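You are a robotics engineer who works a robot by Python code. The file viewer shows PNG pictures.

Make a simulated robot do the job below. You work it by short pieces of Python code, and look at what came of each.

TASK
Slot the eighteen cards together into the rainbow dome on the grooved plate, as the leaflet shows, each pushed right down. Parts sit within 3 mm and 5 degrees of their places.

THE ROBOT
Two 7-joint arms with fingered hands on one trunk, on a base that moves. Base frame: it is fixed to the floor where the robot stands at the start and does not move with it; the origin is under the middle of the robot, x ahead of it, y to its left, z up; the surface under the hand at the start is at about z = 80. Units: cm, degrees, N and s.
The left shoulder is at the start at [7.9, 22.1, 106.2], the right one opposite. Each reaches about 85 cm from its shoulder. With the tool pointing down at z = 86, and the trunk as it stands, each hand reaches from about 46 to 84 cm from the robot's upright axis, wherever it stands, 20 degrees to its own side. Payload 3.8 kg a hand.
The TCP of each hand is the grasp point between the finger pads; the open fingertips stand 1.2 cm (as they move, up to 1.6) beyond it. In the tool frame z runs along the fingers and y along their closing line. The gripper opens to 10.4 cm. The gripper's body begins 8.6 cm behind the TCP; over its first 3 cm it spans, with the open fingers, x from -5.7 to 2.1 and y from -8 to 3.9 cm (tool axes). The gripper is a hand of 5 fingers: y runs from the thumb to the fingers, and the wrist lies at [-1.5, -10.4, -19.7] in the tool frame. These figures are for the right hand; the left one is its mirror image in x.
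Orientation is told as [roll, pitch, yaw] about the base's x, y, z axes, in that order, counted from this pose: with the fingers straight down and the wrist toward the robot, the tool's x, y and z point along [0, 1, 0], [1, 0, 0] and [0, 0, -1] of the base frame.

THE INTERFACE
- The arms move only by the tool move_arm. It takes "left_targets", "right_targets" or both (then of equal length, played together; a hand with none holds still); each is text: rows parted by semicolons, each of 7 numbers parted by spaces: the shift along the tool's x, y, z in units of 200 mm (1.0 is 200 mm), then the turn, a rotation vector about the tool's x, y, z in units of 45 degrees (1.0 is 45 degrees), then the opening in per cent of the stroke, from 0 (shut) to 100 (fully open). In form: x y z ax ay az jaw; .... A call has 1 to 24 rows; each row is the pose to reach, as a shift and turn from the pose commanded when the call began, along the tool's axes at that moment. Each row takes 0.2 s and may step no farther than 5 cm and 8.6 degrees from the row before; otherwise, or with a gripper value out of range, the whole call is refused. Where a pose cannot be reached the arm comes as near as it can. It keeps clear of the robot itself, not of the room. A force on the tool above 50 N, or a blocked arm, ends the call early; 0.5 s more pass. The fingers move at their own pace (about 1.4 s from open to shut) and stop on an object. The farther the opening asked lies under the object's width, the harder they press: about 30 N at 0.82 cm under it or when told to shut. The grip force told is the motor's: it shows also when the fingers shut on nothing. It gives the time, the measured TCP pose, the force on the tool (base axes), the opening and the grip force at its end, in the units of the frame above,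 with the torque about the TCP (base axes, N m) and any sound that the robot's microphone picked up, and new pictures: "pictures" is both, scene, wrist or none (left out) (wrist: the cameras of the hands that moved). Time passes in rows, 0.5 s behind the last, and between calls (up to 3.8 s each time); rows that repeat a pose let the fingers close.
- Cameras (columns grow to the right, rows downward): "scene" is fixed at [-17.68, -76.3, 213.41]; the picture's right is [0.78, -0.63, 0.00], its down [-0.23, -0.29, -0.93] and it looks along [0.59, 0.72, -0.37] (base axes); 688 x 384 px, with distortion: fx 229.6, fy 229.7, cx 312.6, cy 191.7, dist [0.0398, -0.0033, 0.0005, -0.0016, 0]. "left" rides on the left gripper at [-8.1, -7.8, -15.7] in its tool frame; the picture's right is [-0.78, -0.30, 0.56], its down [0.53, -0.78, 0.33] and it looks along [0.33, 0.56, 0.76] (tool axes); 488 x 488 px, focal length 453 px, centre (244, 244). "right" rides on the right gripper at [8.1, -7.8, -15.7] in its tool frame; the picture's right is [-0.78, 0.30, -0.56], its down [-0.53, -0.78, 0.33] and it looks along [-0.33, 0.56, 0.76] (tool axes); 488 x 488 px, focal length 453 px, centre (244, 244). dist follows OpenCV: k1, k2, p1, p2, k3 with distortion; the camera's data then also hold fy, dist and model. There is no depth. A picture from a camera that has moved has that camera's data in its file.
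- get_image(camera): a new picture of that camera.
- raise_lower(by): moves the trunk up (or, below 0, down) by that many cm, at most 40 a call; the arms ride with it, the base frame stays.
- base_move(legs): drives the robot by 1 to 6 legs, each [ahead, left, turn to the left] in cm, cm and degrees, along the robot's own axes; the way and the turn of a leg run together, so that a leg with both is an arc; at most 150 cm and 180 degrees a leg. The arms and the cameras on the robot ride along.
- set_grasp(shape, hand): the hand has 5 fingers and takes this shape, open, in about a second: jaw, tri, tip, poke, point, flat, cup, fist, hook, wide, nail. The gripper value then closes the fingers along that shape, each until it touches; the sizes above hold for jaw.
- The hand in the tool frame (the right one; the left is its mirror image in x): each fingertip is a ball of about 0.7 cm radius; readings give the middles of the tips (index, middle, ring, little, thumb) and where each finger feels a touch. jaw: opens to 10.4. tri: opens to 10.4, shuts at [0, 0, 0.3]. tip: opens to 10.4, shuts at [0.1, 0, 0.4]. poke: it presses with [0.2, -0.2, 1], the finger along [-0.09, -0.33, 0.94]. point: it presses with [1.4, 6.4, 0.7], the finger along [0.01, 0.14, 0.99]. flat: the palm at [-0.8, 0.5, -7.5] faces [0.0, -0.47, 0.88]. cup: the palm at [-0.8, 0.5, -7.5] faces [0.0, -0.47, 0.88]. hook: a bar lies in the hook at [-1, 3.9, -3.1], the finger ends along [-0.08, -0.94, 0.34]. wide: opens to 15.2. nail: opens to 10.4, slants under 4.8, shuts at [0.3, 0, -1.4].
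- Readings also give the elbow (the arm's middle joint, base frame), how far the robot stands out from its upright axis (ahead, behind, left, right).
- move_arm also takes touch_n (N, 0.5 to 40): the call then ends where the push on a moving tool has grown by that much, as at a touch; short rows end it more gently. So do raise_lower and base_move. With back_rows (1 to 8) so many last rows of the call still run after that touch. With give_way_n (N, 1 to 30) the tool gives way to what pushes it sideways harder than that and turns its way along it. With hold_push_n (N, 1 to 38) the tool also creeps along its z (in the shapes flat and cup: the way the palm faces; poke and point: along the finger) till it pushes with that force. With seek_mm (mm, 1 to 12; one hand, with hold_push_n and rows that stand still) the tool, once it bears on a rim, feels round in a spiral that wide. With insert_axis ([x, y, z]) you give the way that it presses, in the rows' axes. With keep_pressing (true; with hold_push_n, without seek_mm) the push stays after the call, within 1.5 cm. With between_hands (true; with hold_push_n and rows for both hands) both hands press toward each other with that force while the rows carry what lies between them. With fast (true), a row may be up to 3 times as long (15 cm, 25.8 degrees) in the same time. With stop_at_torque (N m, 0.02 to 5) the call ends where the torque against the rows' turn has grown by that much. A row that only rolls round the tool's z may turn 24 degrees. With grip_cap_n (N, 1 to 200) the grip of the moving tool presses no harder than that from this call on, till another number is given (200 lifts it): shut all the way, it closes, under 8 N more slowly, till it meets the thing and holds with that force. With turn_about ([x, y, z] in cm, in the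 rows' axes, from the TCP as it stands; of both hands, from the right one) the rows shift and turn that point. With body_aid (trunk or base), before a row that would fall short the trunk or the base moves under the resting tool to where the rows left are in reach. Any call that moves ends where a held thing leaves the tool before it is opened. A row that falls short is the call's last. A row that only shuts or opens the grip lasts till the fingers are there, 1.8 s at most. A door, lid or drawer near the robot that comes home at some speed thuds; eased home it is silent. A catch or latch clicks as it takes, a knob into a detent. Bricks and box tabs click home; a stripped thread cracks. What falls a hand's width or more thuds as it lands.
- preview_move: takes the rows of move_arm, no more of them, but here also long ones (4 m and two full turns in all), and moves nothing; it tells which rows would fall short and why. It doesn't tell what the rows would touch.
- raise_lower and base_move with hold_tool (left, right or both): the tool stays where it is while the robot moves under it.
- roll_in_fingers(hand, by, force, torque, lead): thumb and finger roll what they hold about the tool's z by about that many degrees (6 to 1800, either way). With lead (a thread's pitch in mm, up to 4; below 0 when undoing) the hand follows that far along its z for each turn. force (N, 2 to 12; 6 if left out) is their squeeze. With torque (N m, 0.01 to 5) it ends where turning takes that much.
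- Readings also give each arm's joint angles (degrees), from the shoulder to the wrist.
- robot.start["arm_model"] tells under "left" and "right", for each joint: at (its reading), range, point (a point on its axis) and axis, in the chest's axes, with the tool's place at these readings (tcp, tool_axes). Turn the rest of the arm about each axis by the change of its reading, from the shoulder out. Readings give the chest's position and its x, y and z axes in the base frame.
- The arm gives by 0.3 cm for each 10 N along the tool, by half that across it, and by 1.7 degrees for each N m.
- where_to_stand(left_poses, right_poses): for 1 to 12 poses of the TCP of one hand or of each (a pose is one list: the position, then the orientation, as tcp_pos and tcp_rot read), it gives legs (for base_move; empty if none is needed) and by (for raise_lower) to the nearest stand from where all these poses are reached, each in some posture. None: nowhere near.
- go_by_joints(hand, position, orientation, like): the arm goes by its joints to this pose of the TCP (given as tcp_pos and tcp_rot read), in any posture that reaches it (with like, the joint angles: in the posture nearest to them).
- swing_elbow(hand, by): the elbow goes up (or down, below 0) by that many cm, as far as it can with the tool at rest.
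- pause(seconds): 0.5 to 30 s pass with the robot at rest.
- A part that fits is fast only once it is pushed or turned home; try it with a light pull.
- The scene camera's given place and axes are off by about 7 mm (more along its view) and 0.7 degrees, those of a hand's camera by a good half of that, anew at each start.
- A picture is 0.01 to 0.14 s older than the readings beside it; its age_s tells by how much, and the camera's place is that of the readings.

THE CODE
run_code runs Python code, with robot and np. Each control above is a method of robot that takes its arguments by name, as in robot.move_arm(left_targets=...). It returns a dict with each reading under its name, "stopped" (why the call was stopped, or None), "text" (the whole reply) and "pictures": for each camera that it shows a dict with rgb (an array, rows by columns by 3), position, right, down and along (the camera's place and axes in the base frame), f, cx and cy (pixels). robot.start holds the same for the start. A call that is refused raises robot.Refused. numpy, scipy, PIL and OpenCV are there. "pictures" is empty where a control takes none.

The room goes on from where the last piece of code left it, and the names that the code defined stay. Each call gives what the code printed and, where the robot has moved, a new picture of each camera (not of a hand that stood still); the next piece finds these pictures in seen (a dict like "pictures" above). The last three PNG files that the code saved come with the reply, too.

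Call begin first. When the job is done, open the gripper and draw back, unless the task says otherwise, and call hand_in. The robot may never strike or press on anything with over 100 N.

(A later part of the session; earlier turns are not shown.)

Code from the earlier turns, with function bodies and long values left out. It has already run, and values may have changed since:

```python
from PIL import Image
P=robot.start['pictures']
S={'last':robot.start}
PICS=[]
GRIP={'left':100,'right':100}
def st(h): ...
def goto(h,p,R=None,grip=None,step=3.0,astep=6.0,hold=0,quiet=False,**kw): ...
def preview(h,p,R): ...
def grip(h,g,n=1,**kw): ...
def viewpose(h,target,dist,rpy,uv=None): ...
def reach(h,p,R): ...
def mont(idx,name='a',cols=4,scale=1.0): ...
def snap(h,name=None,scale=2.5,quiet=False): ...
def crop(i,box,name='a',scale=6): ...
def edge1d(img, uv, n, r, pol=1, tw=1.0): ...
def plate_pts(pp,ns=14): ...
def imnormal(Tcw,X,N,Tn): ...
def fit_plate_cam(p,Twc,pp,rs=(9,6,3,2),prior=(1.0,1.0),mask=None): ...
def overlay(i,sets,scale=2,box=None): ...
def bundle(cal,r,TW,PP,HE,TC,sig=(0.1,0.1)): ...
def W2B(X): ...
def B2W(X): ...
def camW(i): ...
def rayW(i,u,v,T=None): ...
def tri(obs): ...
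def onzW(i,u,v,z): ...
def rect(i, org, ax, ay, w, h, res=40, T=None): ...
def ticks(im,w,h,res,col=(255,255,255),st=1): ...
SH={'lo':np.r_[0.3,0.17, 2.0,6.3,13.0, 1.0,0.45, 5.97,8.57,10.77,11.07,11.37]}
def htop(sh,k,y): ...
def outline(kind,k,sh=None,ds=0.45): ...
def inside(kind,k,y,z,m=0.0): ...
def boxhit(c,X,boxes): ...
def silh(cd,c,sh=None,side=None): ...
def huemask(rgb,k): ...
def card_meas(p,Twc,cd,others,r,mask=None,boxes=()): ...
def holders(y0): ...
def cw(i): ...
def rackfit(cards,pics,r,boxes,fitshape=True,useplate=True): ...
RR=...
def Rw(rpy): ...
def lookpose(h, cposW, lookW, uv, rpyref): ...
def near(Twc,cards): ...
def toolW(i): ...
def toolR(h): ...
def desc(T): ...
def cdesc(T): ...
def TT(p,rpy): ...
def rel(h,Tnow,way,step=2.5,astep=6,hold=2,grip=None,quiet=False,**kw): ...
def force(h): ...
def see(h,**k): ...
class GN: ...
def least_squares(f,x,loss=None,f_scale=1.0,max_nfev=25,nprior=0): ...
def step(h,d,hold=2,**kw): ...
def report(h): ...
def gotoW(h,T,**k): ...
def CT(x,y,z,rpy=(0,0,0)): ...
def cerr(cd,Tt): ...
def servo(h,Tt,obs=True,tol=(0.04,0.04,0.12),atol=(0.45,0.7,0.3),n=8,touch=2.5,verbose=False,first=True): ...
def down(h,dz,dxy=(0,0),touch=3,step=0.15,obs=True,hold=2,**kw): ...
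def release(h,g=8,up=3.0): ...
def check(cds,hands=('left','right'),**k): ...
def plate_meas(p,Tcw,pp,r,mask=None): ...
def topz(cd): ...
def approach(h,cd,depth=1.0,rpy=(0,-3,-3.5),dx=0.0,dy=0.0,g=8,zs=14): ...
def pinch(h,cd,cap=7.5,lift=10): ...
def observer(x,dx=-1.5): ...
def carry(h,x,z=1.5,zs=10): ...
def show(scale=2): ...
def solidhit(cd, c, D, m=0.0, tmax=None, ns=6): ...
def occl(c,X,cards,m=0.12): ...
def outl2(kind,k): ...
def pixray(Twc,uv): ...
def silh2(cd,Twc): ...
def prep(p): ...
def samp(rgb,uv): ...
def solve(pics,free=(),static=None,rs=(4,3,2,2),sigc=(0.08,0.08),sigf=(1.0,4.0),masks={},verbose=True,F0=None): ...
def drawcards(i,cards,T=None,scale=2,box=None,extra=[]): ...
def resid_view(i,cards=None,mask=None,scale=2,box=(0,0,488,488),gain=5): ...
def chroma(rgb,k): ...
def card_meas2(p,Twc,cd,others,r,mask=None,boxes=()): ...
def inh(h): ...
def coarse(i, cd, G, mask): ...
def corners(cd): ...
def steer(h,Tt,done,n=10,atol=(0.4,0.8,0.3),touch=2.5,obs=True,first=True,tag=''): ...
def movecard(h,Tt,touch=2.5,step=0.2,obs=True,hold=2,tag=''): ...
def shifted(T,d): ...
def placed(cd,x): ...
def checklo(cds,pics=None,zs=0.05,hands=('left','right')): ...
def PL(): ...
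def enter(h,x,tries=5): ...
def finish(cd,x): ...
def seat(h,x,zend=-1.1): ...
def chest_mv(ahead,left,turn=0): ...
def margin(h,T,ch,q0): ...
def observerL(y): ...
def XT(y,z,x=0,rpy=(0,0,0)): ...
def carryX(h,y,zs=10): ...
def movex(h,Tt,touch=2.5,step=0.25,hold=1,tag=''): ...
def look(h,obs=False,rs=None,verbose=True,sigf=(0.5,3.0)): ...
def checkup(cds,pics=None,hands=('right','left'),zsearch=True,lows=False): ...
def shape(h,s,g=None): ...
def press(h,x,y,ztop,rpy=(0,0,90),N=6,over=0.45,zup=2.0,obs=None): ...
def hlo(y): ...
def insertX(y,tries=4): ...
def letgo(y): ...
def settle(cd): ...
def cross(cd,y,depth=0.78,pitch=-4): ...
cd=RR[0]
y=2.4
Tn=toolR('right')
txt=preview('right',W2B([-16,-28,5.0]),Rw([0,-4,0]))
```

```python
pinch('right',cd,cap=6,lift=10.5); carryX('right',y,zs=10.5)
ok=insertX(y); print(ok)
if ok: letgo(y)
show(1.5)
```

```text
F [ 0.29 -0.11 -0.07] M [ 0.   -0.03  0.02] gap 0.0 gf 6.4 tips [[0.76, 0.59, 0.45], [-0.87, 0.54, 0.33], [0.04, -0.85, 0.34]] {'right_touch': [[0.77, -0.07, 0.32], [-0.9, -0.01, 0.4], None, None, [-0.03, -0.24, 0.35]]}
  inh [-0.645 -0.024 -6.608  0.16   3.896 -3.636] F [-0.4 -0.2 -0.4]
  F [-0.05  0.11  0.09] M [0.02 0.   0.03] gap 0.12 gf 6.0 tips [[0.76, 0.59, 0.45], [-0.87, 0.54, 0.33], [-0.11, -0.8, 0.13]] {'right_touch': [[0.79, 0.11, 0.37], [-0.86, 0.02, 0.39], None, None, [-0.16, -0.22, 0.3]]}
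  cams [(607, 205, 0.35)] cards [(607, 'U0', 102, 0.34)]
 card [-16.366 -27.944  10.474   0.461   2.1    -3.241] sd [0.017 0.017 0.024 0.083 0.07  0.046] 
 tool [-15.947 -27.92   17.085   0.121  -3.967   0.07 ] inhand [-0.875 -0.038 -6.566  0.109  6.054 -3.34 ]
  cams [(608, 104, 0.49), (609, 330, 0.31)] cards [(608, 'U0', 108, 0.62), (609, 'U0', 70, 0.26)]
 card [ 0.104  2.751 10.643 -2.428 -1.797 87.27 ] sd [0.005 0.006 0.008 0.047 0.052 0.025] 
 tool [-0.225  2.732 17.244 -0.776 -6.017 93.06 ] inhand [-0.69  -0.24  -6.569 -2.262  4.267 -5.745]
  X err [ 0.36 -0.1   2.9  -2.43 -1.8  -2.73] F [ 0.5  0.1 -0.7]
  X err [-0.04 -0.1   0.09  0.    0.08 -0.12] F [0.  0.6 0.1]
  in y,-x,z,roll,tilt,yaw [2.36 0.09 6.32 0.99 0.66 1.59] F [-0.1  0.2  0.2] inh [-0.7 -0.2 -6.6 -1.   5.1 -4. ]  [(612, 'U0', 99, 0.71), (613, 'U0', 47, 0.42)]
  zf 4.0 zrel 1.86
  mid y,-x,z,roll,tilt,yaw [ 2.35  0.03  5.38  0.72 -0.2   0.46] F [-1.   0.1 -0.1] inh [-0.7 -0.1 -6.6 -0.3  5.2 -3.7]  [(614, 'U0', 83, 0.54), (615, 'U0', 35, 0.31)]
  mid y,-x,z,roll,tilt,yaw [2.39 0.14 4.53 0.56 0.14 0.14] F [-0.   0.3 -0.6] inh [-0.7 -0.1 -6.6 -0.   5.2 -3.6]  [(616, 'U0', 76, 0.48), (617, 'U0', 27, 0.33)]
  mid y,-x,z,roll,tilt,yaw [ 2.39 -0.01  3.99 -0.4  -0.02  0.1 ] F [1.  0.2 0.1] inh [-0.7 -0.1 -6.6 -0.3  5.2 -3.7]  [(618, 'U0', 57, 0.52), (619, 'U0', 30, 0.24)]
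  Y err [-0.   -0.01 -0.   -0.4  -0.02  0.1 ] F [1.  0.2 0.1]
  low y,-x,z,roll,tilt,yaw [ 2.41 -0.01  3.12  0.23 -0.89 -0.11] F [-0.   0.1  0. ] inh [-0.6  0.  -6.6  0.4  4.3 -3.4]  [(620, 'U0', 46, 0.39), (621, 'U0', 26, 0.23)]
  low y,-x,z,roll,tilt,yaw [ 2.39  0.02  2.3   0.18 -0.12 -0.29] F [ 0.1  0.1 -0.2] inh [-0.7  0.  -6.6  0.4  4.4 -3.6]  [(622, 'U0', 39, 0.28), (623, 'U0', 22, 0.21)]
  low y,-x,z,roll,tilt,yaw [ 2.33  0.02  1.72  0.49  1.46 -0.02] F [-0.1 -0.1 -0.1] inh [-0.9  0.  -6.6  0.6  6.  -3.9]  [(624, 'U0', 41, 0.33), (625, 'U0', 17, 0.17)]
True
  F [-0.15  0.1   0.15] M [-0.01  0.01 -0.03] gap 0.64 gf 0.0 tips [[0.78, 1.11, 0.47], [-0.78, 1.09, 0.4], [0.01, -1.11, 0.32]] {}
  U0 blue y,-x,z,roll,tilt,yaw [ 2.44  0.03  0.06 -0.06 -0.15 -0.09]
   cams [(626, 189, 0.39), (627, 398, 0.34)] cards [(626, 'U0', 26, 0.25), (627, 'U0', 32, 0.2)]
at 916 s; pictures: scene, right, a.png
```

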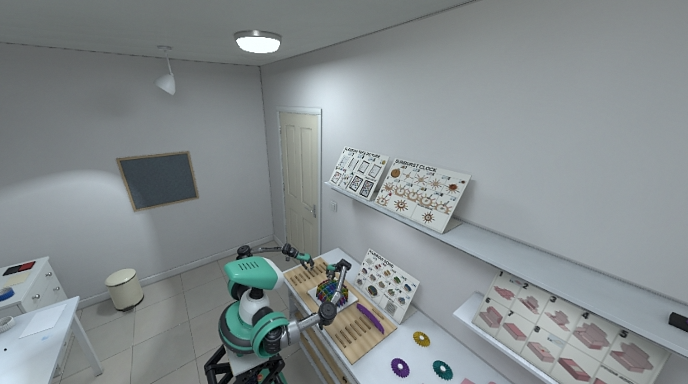

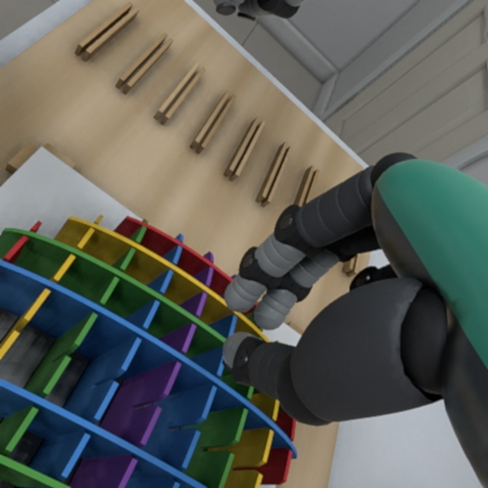

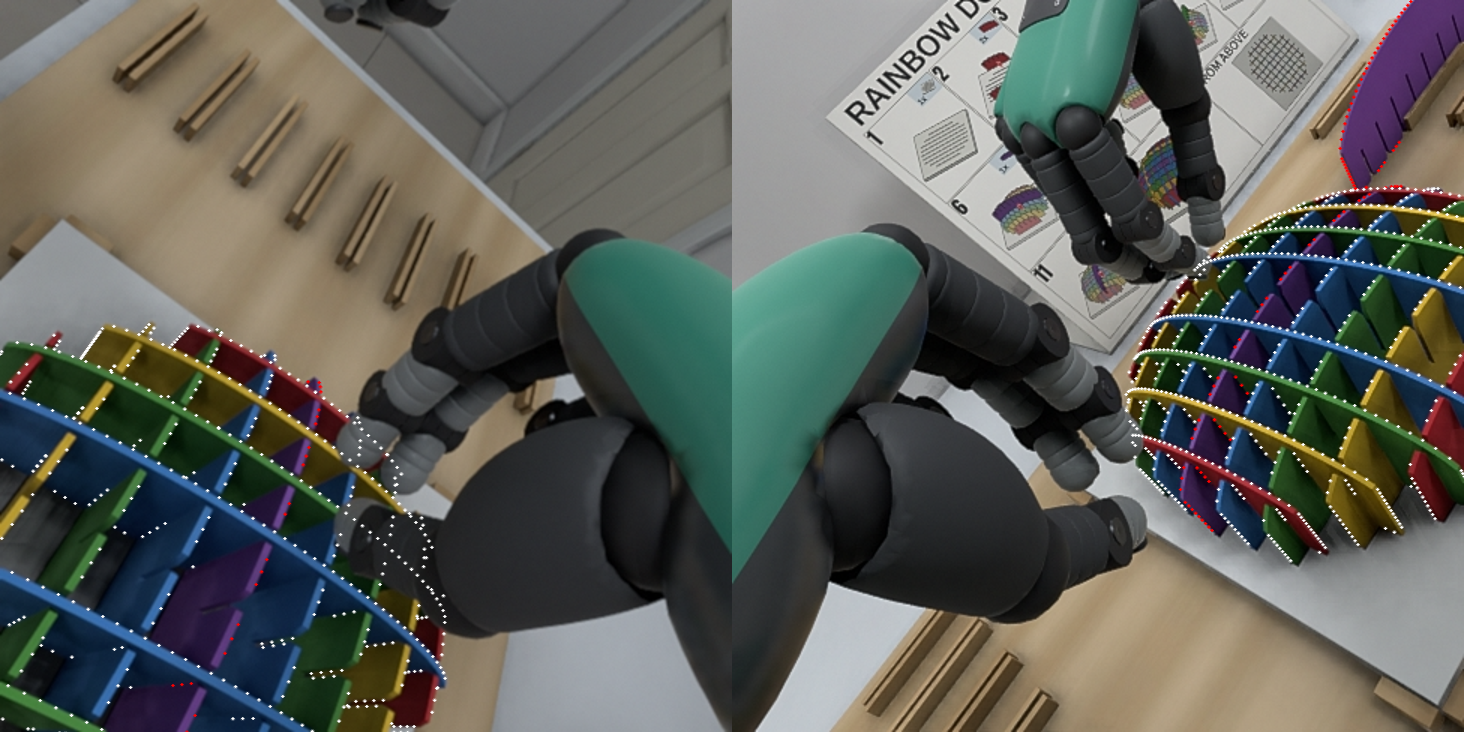

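```python
settle(cd); cd=RR[6]; cross(cd,0.0); show(1.5)
```

```text
obs [ -9.2  13.   16.3  -5.2 -20.1 -36. ] None
  above [ 0.08  -0.006 -0.031 -0.25  -0.036  0.249]
  at [ 0.105 -0.043 -0.09  -0.27  -0.019  0.213]
  F [0.52 0.18 0.01] M [-0.02  0.01 -0.01] gap 0.73 gf 0.0 tips [[0.78, 1.11, 0.47], [-0.78, 1.09, 0.4], [0.01, -1.25, 0.26]] {}
  F [ 0.07 -0.08  0.01] M [-0.01 -0.01  0.02] gap 0.0 gf 6.0 tips [[0.89, 0.5, 0.35], [-0.78, 0.55, 0.4], [0.09, -0.77, 0.32]] {'right_touch': [[0.9, 0.0, 0.26], [-0.81, -0.02, 0.44], None, None, [0.03, -0.17, 0.31]]}
  inh [-0.699  0.284 -6.58   2.507  4.137 -1.046] F [-0.2 -0.   0. ]
  F [ 0.17 -0.18  0.06] M [ 0.02  0.03 -0.05] gap 0.0 gf 6.2 tips [[0.79, 0.64, 0.4], [-0.97, 0.48, 0.53], [0.09, -0.77, 0.32]] {'right_touch': [[0.93, 0.07, 0.26], [-0.9, -0.03, 0.42], None, None, [-0.1, -0.17, 0.28]]}
  cams [(632, 0, None)] cards [(632, 'U6', 90, 0.32)]
 card [  7.543 -27.779  10.587   2.121   0.545  -2.233] sd [0.057 0.057 0.056 0.112 0.082 0.067] 
 tool [  7.83  -28.006  17.196  -0.024  -3.669  -0.321] inhand [-0.711  0.228 -6.577  2.022  4.213 -1.916]
  cams [(633, 170, 0.36), (634, 294, 0.29)] cards [(633, 'U6', 97, 0.62), (634, 'U6', 80, 0.28)]
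 card [ 0.033 -0.019 10.496 -2.134  0.68  89.06 ] sd [0.004 0.005 0.007 0.043 0.05  0.023] 
 tool [-0.253  0.219 17.17  -2.354 -4.206 92.175] inhand [-0.738 -0.004 -6.644 -0.004  5.003 -2.923]
  X err [-0.01 -0.03  2.65 -2.13  0.68 -0.94] F [-0.4  0.8 -0.1]
  X err [ 0.16 -0.09 -0.01 -0.19  0.75  0.24] F [ 0.3 -0.3 -0.8]
  X err [-0.05  0.03  0.04  0.35  0.63  1.42] F [ 0.2 -0.8 -0.4]
  X err [ 0.    0.15 -0.04  0.66  0.92  0.22] F [ 0.6 -0.2 -0.1]
  X err [-0.05 -0.04 -0.04  0.16  0.25  0.15] F [-0.5  0.8  0.3]
  in y,-x,z,roll,tilt,yaw [-0.12 -0.01  6.47  0.3   0.33  0.25] F [-0.1  0.5 -0.8] inh [-0.7  0.1 -6.6  1.   5.  -1.2]  [(643, 'U6', 76, 0.42), (644, 'U6', 58, 0.44)]
  zf 4.05 zrel 1.87
  mid y,-x,z,roll,tilt,yaw [ 0.07 -0.01  5.59  0.13 -0.18 -0.16] F [ 0.3 -0.3 -1. ] inh [-0.7  0.1 -6.6  1.1  4.9 -1.1]  [(645, 'U6', 68, 0.45), (646, 'U6', 48, 0.46)]
  mid y,-x,z,roll,tilt,yaw [ 0.    0.01  4.68 -0.45 -0.21 -0.24] F [-0.2  0.5 -0.6] inh [-0.7  0.1 -6.6  1.   4.6 -1.2]  [(647, 'U6', 57, 0.51), (648, 'U6', 40, 0.33)]
  mid y,-x,z,roll,tilt,yaw [ 0.02  0.01  4.04 -0.31  0.09  0.01] F [-0.6  0.   0. ] inh [-0.8  0.1 -6.6  0.6  5.2 -1.4]  [(649, 'U6', 50, 0.4), (650, 'U6', 35, 0.27)]
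  Y err [ 0.03  0.01 -0.01 -0.31  0.09  0.01] F [-0.6  0.   0. ]
  low y,-x,z,roll,tilt,yaw [0.02 0.03 3.13 0.08 0.03 0.  ] F [ 0.3 -0.5 -0.7] inh [-0.8  0.2 -6.6  1.   5.2 -1.4]  [(651, 'U6', 46, 0.42), (652, 'U6', 30, 0.35)]
  low y,-x,z,roll,tilt,yaw [ 0.02  0.12  2.33  0.5  -0.66 -0.01] F [-0.3 -0.   0. ] inh [-0.7  0.3 -6.6  1.4  4.4 -1.4]  [(653, 'U6', 33, 0.19), (654, 'U6', 30, 0.24)]
  low y,-x,z,roll,tilt,yaw [-0.01  0.13  1.81  0.35  0.59  0.07] F [ 0.1 -0.3  0.1] inh [-0.8  0.3 -6.6  1.4  5.  -1.3]  [(655, 'U6', 33, 0.23), (656, 'U6', 23, 0.21)]
True
  F [-0.05 -0.07 -0.23] M [ 0.02 -0.03  0.04] gap 0.68 gf 0.1 tips [[0.92, 0.92, 0.35], [-0.86, 1.04, 0.39], [-0.02, -1.11, 0.24]] {}
  U6 purple y,-x,z,roll,tilt,yaw [ 0.01  0.04  0.04  0.03  0.06 -0.01]
   cams [(657, 247, 0.44), (658, 388, 0.35)] cards [(657, 'U6', 22, 0.18), (658, 'U6', 31, 0.17)]
at 959 s; pictures: scene, right, left, a.png
```

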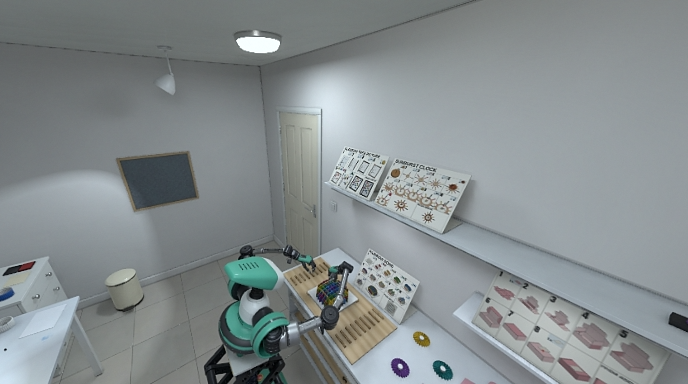

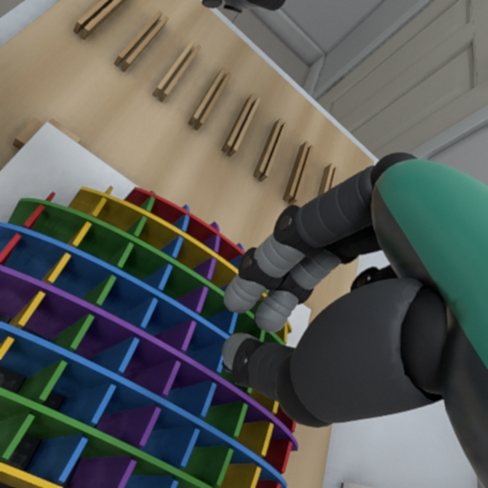

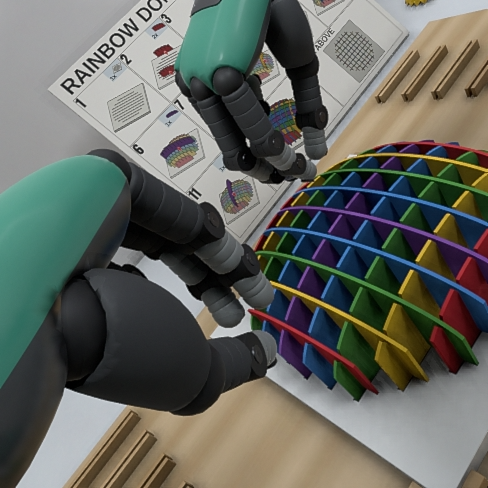

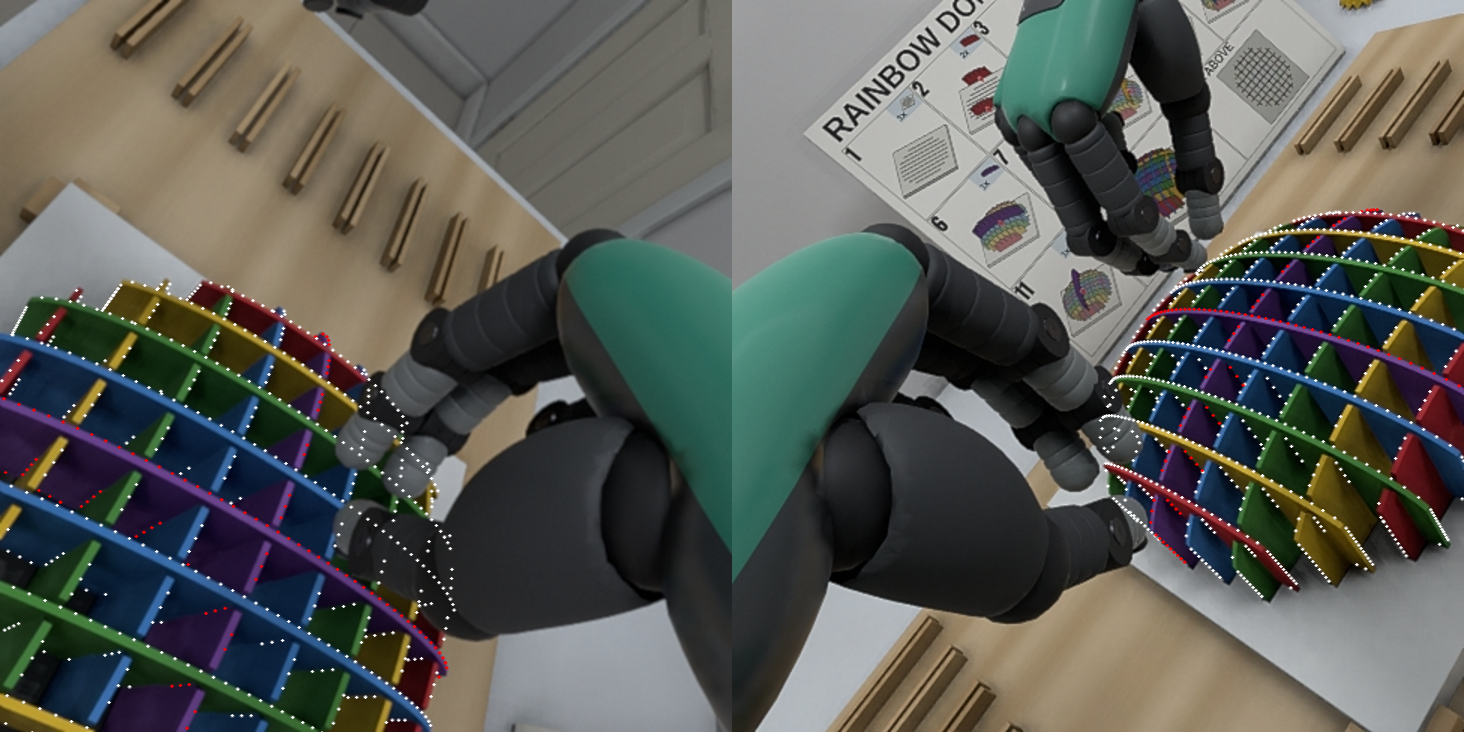

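```python
settle(cd)
gotoW('right',TT([0,0,16],[0,0,90]),quiet=True); shape('right','poke'); GRIP['right']=100
for k in range(3): grip('right',100,6); print(S['right_fingertips'])
i=snap('left'); crop(i,(200,0,488,260),'a',4)
```

```text
[[0.22, 0.07, 0.22], [-0.91, -0.41, -4.67], [-2.52, -0.7, -5.43], [-3.78, -0.88, -6.17], [0.58, -0.28, -4.1]]
[[0.22, 0.07, 0.22], [-0.91, -0.41, -4.67], [-2.52, -0.7, -5.43], [-3.78, -0.88, -6.17], [0.58, -0.28, -4.1]]
[[0.22, 0.07, 0.22], [-0.91, -0.41, -4.67], [-2.52, -0.7, -5.43], [-3.78, -0.88, -6.17], [0.58, -0.28, -4.1]]
pic 659
at 965 s; pictures: scene, right, a.png
```

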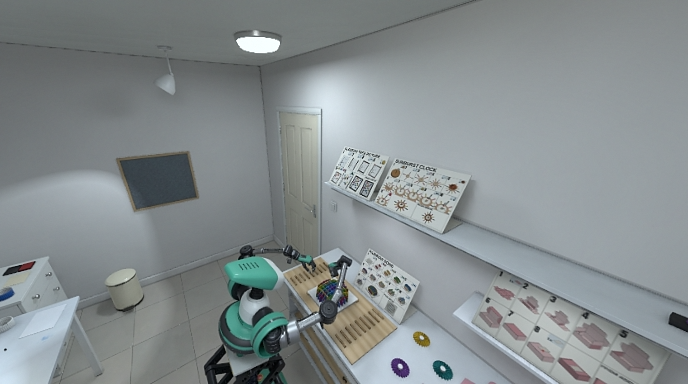

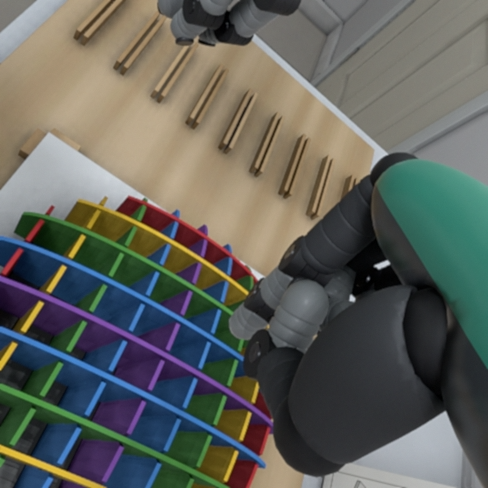

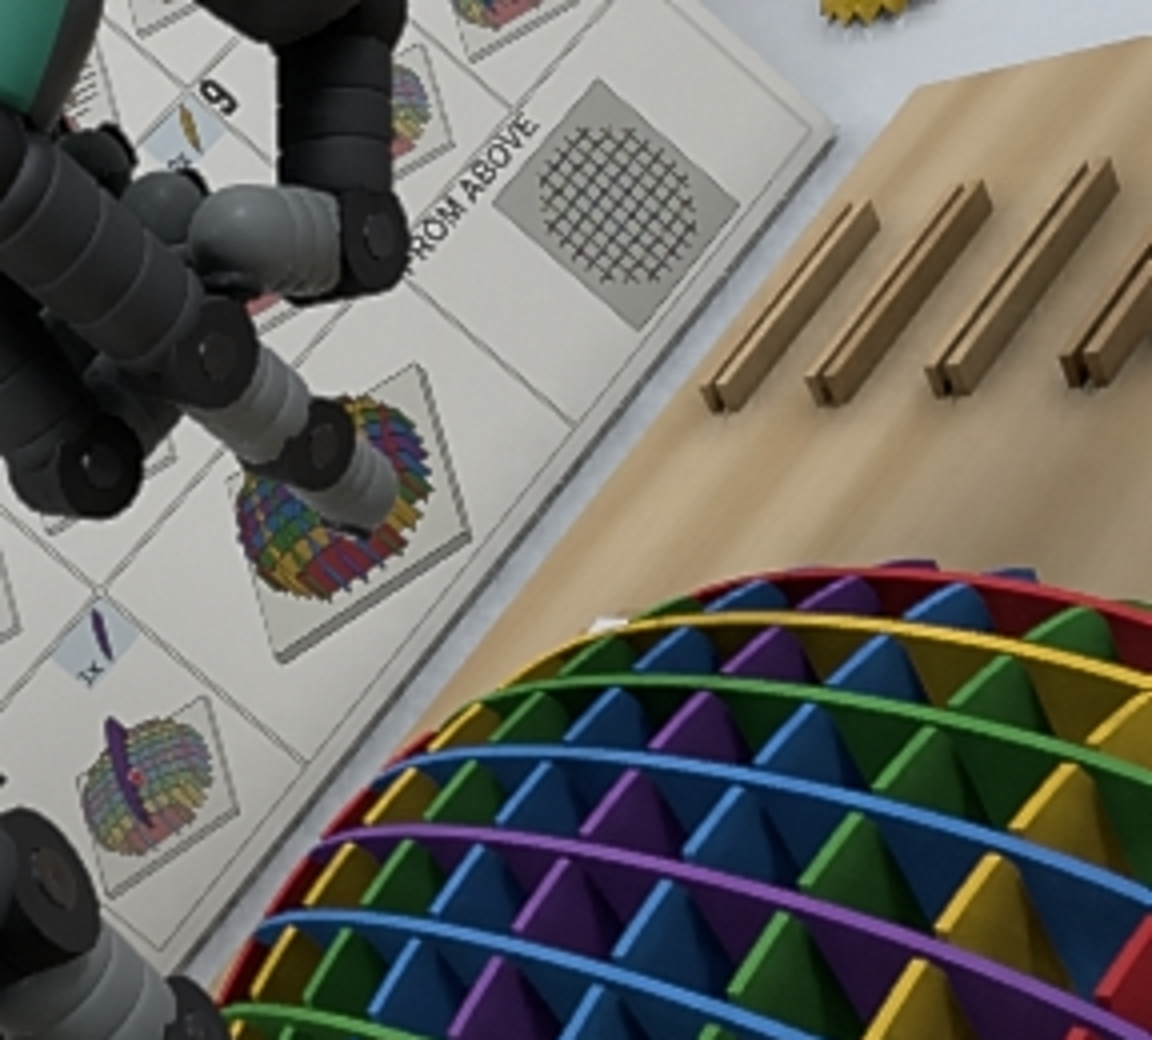

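```python
observerL(9.6)
for x in(-2.4,2.4,0):
    press('right',x,1.2,float(htop(SH['lo'],3 if x else 4,1.2)-1.08),N=5,over=0.4,zup=2.2)
for y,k in[(-9.6,0),(-7.2,1),(7.2,1),(4.8,2),(-4.8,2),(-2.4,3),(2.4,3),(0,4)]:
    Tn=toolR('right'); gotoW('right',shifted(Tn,[0,0,max(0.0,10.5-Tn[2,3])]),quiet=True,step=1.5)
    Tn=toolR('right'); gotoW('right',TT([-1.0,y,10.5],[0,0,90]),quiet=True,step=2.5)
    press('right',-1.2,y,float(htop(SH['up'],k,1.2)+0.06),N=5,over=0.4,zup=2.2)
Tn=toolR('right'); gotoW('right',shifted(Tn,[0,0,16-Tn[2,3]]),quiet=True)
```

```text
obs [ -9.5  22.4  16.5  -5.3 -20.2 -35.5] None
  press (-2.4, 1.2) tip [-2.32  1.22  7.61] under top by 0.18 F [0.4 0.7 4.3] touch [[-2.69, 1.53, 6.74], None, None, None, None] []
STOPPED stopped in row 10 (right hand): the force on the tool changed by as much as was asked; the commanded pose now lies on the row's line, as far along as the tool got
  press (2.4, 1.2) tip [2.48 1.09 7.7 ] under top by 0.09 F [0.2 0.3 1. ] touch [[2.15, 1.32, 6.92], None, None, None, None] []
STOPPED stopped in row 11 (right hand): the force on the tool changed by as much as was asked; the commanded pose now lies on the row's line, as far along as the tool got
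  press (0, 1.2) tip [0.09 1.53 7.81] under top by 0.08 F [-0.2 -0.   4.5] touch [[-0.15, 2.02, 6.99], None, None, None, None] []
  press (-1.2, -9.6) tip [-1.17 -9.58  5.71] under top by 0.2 F [0.2 0.3 3.6] touch [[-1.1, -9.58, 5.08], None, None, None, None] []
  press (-1.2, -7.2) tip [-1.08 -7.08  6.65] under top by 0.28 F [-0.4  0.   0.8] touch [[-1.21, -7.09, 6.04], None, None, None, None] []
  press (-1.2, 7.2) tip [-0.96  7.19  6.57] under top by 0.35 F [0.2 0.2 0.8] touch [[-0.99, 7.15, 5.92], None, None, None, None] []
  press (-1.2, 4.8) tip [-1.06  4.69  7.19] under top by 0.33 F [-0.1  0.7  0.8] touch [[-0.61, 4.92, 6.53], None, None, None, None] []
  press (-1.2, -4.8) tip [-1.3  -4.86  7.27] under top by 0.25 F [-0.2  0.4  2.4] touch [[-1.05, -4.83, 6.59], None, None, None, None] []
  press (-1.2, -2.4) tip [-1.07 -2.46  7.46] under top by 0.38 F [-0.3  0.2  1.5] touch [[-0.84, -2.39, 6.86], None, None, None, None] []
  press (-1.2, 2.4) tip [-1.44  2.31  7.49] under top by 0.35 F [0.  0.2 0.8] touch [[-1.08, 2.6, 6.94], None, None, None, None] []
  press (-1.2, 0) tip [-1.1   0.05  7.64] under top by 0.3 F [0.1 0.  0.5] touch None []
at 1051 s; pictures: scene, right, left
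```

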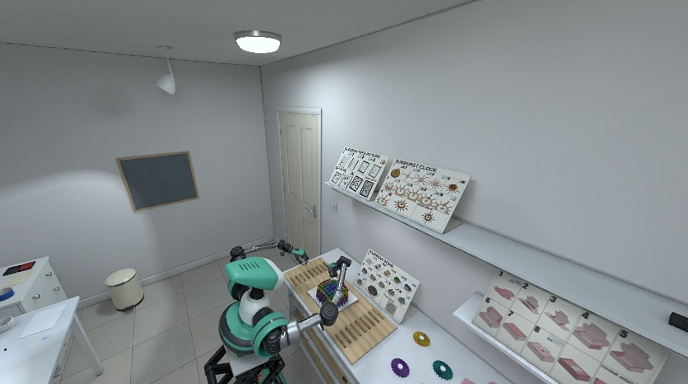

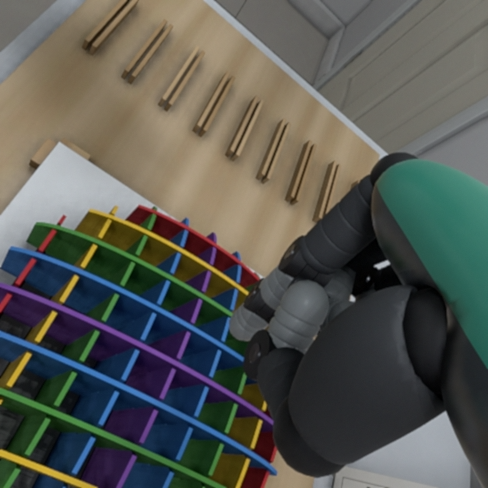

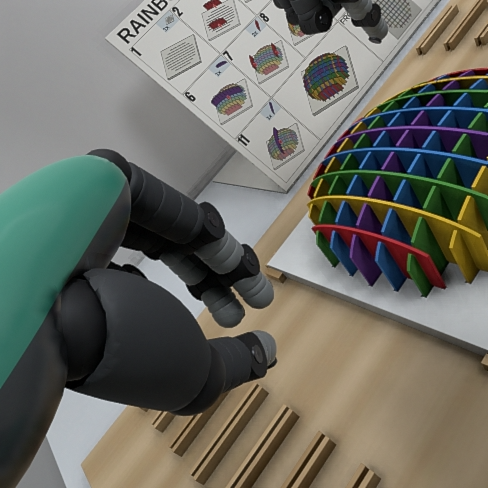

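```python
for y,k in[(-7.2,1),(-4.8,2),(-2.4,3),(0,4),(2.4,3),(4.8,2),(7.2,1)]:
    Tn=toolR('right'); gotoW('right',shifted(Tn,[0,0,max(0.0,10.5-Tn[2,3])]),quiet=True,step=1.5)
    gotoW('right',TT([-1.0,y,10.5],[0,0,90]),quiet=True,step=2.5)
    press('right',-1.2,y+0.03,float(htop(SH['up'],k,1.2)+0.06),N=5,over=0.68,zup=2.2)
Tn=toolR('right'); gotoW('right',shifted(Tn,[0,0,16-Tn[2,3]]),quiet=True)
```

```text
press (-1.2, -7.17) tip [-1.13 -7.19  6.49] under top by 0.43 F [-0.4  1.   4.3] touch [[-1.04, -7.23, 6.08], None, None, None, None] []
STOPPED stopped in row 11 (right hand): the force on the tool changed by as much as was asked; the commanded pose now lies on the row's line, as far along as the tool got
  press (-1.2, -4.77) tip [-1.2  -4.81  7.3 ] under top by 0.21 F [ 0.3 -0.1  1.2] touch [[-1.06, -4.7, 6.6], None, None, None, None] []
  press (-1.2, -2.37) tip [-1.3  -2.47  7.39] under top by 0.45 F [0.9 1.2 4.3] touch [[-1.3, -2.39, 6.88], None, None, None, None] []
  press (-1.2, 0.03) tip [-1.25 -0.05  7.64] under top by 0.3 F [-0.3  0.5  3.6] touch [[-1.16, -0.08, 6.96], None, None, None, None] []
  press (-1.2, 2.4299999999999997) tip [-1.22  2.47  7.42] under top by 0.42 F [ 0.3 -0.   4.6] touch [[-1.17, 2.52, 6.79], None, None, None, None] []
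  press (-1.2, 4.83) tip [-1.29  4.85  7.18] under top by 0.33 F [0.  0.9 3.2] touch [[-1.11, 4.74, 6.61], None, None, None, None] []
STOPPED stopped in row 14 (right hand): the force on the tool changed by as much as was asked; the commanded pose now lies on the row's line, as far along as the tool got
  press (-1.2, 7.23) tip [-1.23  7.34  6.37] under top by 0.55 F [ 0.3 -0.6  6.3] touch [[-1.17, 7.32, 5.97], None, None, None, None] []
at 1109 s; pictures: scene, right
```

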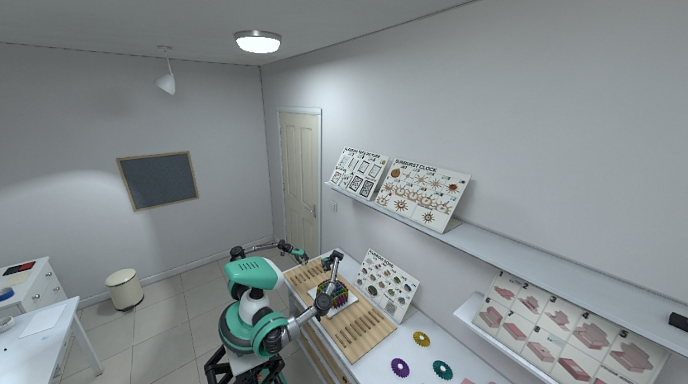

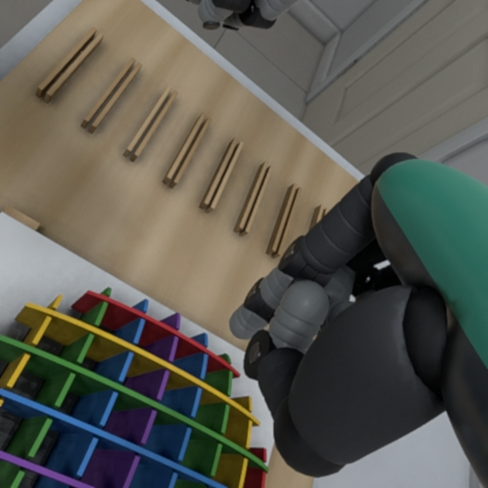

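```python
gotoW('right',TT([0,-8,19],[0,0,80]),quiet=True); shape('right','tri',10)
pics=[]
for h,d,rpy in [('right',42,[0,0,40]),('right',42,[0,0,85]),('right',44,[-5,0,0]),('left',42,[0,-5,-25]),('left',42,[0,10,-65]),('left',42,[5,25,-10])]:
    if h=='left' and len(pics)==3: gotoW('right',TT([-6,-30,22],[0,0,10]),quiet=True)
    p,R=viewpose(h,W2B([0,0,3]),d,rpy); assert B2W(p)[2]>14 and reach(h,p,R)<0.1,(B2W(p),reach(h,p,R)); goto(h,p,R,hold=2,quiet=True); pics.append(snap(h,quiet=True)); assert not S['stopped']
solve(pics,rs=(4,2.5,2),verbose=True)
print('groove cards x,y,z,roll,tilt,yaw'); checklo(PL(),pics,zs=0.5)
print('cross cards'); checkup(RR,pics,zsearch=False)
mont(pics,cols=3,scale=1.3)
```

```text
cams [(714, 592, 0.39), (715, 593, 0.44), (716, 593, 0.44), (717, 596, 0.39), (718, 677, 0.34), (719, 747, 0.42)] cards []
groove cards x,y,z,roll,tilt,yaw
  L3 red [-9.6   0.   -0.98 -0.12 -0.3  -0.06]
  L7 yellow [-7.2   0.02 -1.   -0.03 -0.15 -0.01]
  L0 green [-4.79  0.02 -1.08 -0.01  0.03  0.01]
  L5 blue [-2.4   0.03 -1.08 -0.06  0.13 -0.02]
  L8 purple [-0.01  0.03 -1.08 -0.03  0.15 -0.03]
  L4 blue [ 2.4   0.03 -1.08 -0.04  0.17 -0.03]
  L1 green [ 4.79  0.02 -1.11 -0.06  0.3  -0.05]
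  L6 yellow [ 7.2   0.03 -1.14 -0.    0.6  -0.03]
  L2 red [ 9.6   0.01 -1.07  0.01 -0.17 -0.03]
cross cards
  U5 red y,-x,z,roll,tilt,yaw [-9.61  0.    0.11 -0.04  0.34 -0.01]
  U1 yellow y,-x,z,roll,tilt,yaw [-7.17 -0.02  0.11 -0.07 -0.08  0.13]
  U8 green y,-x,z,roll,tilt,yaw [-4.79 -0.01  0.07  0.08  0.08  0.02]
  U3 blue y,-x,z,roll,tilt,yaw [-2.35 -0.01  0.09  0.04 -0.33  0.02]
  U6 purple y,-x,z,roll,tilt,yaw [ 0.02 -0.02  0.08 -0.   -0.17  0.02]
  U0 blue y,-x,z,roll,tilt,yaw [ 2.41 -0.02  0.09  0.04 -0.11  0.02]
  U7 green y,-x,z,roll,tilt,yaw [ 4.81 -0.01  0.06 -0.03  0.01 -0.03]
  U2 yellow y,-x,z,roll,tilt,yaw [7.22 0.   0.02 0.52 0.32 0.21]
  U4 red y,-x,z,roll,tilt,yaw [ 9.58 -0.02  0.06 -0.17  0.51 -0.05]
   cams [(714, 241, 0.28), (715, 231, 0.26), (716, 276, 0.37), (717, 270, 0.21), (718, 295, 0.22), (719, 284, 0.2)] cards [(714, 'U0', 49, 0.22), (714, 'U1', 26, 0.23), (714, 'U2', 16, 0.52), (714, 'U3', 50, 0.22), (714, 'U4', 29, 0.28), (714, 'U5', 26, 0.3), (714, 'U6', 52, 0.21), (714, 'U7', 50, 0.17
at 1131 s; pictures: scene, right, left, a.png
```

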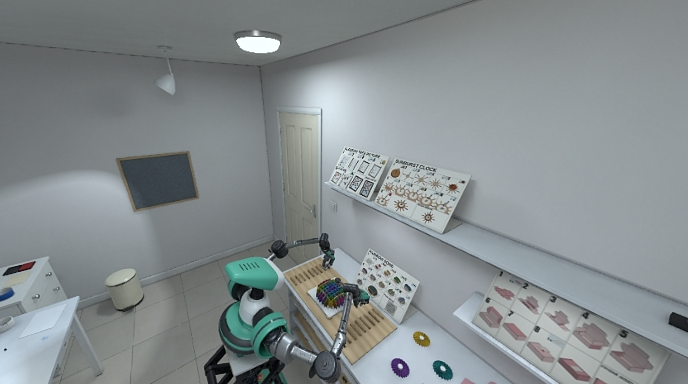

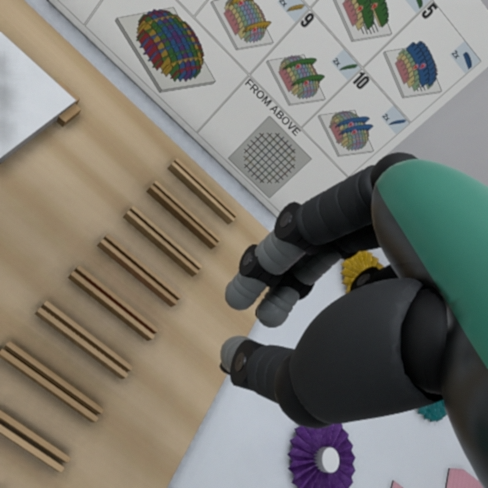

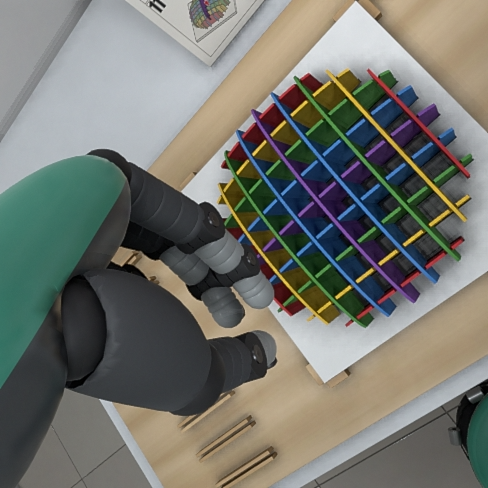

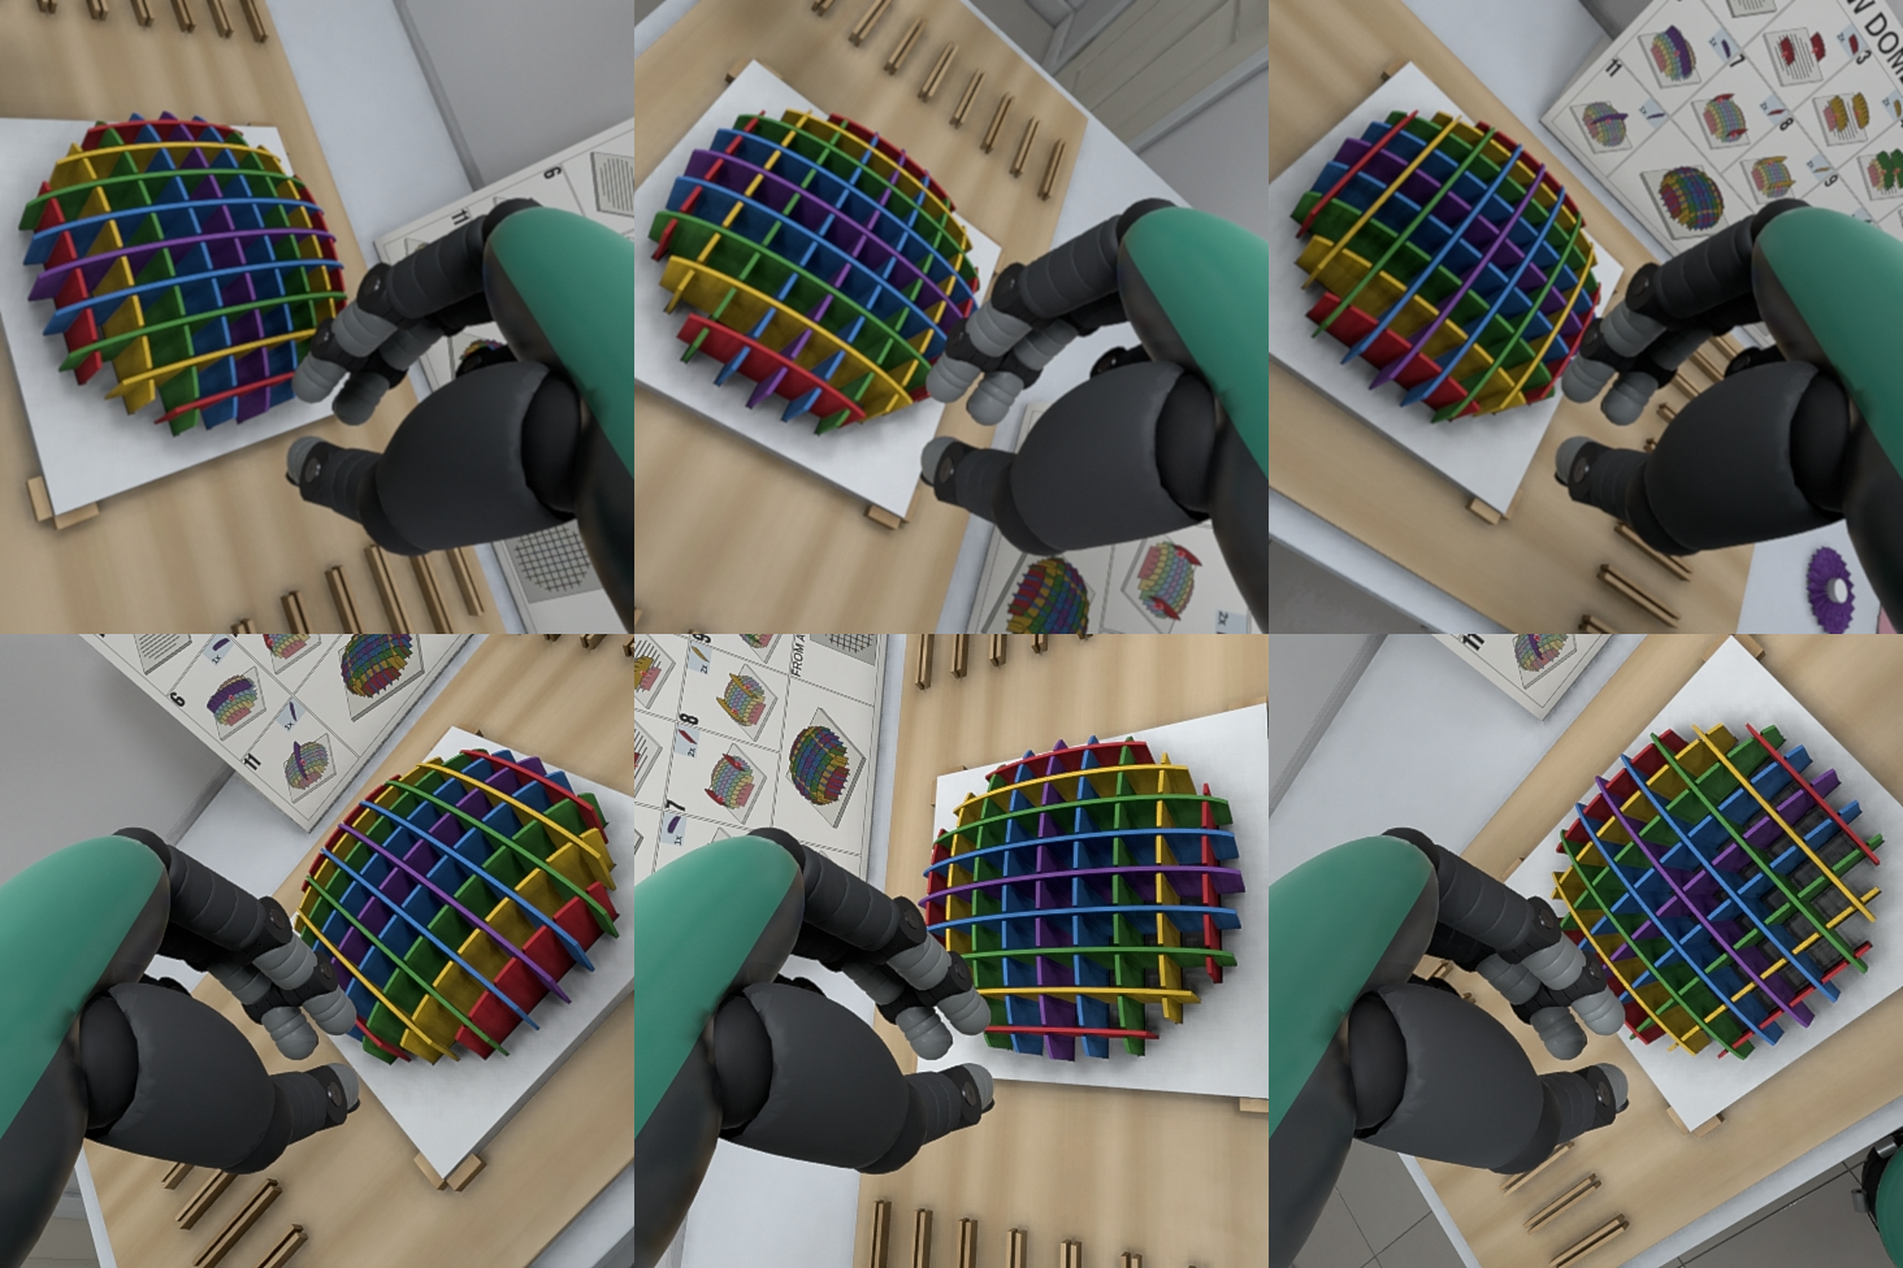

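```python
gotoW('left',TT([-14,34,26],[0,0,0])); gotoW('right',TT([-14,-32,26],[0,0,0]))
for h in('left','right'):
    shape(h,'jaw'); grip(h,100,2,grip_cap_n=200); st(h)
i=snap('scene'); 
a=Image.fromarray(PICS[i]['rgb']).crop((250,220,470,384)).resize((880,656),Image.LANCZOS); b=Image.fromarray(P['scene']['rgb']).crop((250,220,470,384)).resize((880,656),Image.LANCZOS)
mont([np.array(b),np.array(a)],cols=2)
```

```text
left pos [61.43, 48.81, 108.72] rot [-0.1, -0.2, -5.1] F [0.4, -0.6, -1.3] M [0.03, 0.01, -0.03] gap 0.57 gf 0.2 stop None
right pos [55.24, -16.9, 108.65] rot [0.0, -0.3, -5.1] F [-0.2, 0.4, 0.6] M [0.01, -0.01, 0.01] gap 0.91 gf 0.0 stop None
left pos [61.48, 48.73, 108.82] rot [-0.1, -0.2, -5.1] F [0.2, 0.1, -0.1] M [0.0, 0.01, -0.01] gap 10.17 gf 0.1 stop None
right pos [55.35, -16.94, 108.64] rot [-0.3, -0.2, -5.2] F [-0.1, -0.2, 0.1] M [0.0, -0.03, -0.01] gap 10.29 gf 0.0 stop None
pic 720
at 1139 s; pictures: scene, right, left, a.png
```

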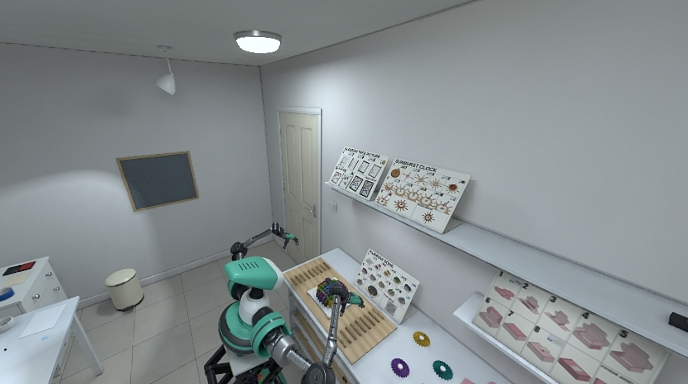

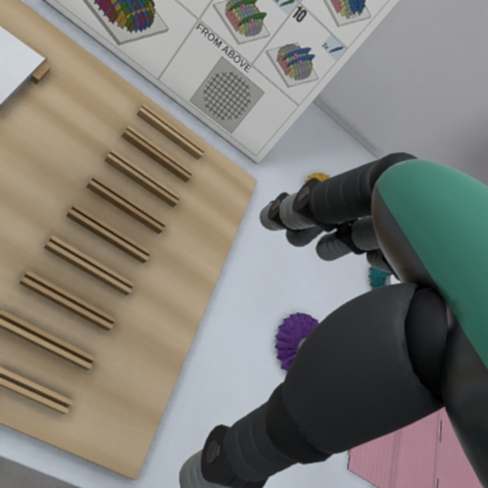

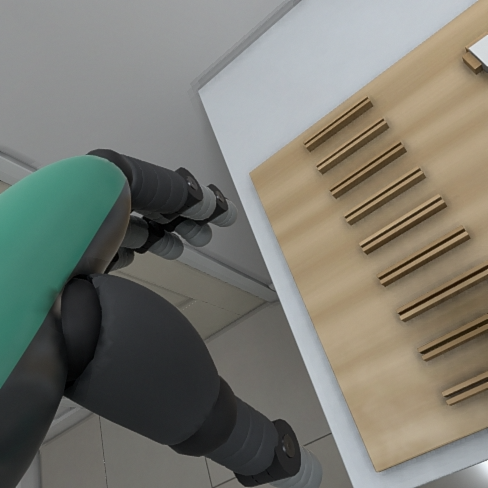

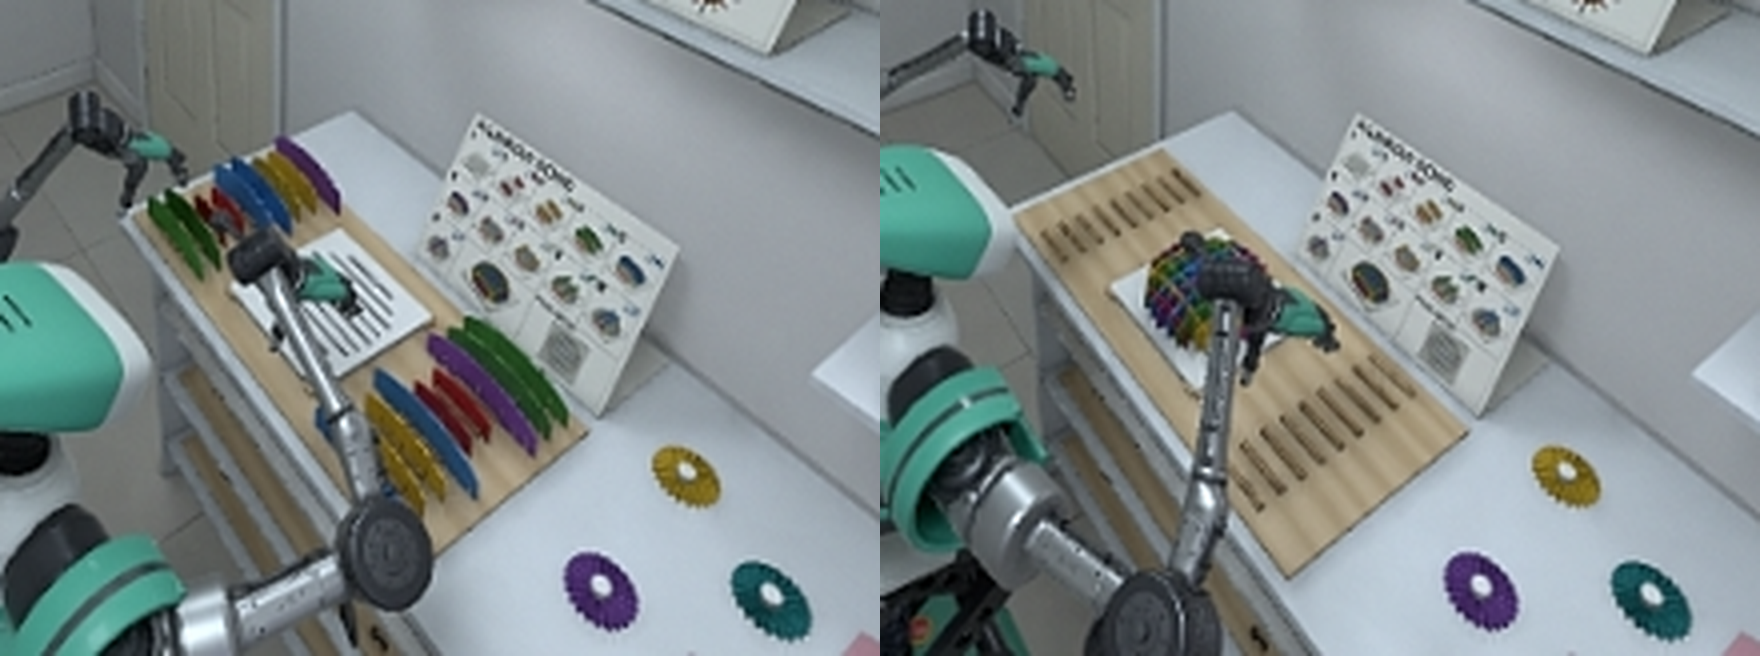

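Request:
hand_in()

```text
Handed in.
```

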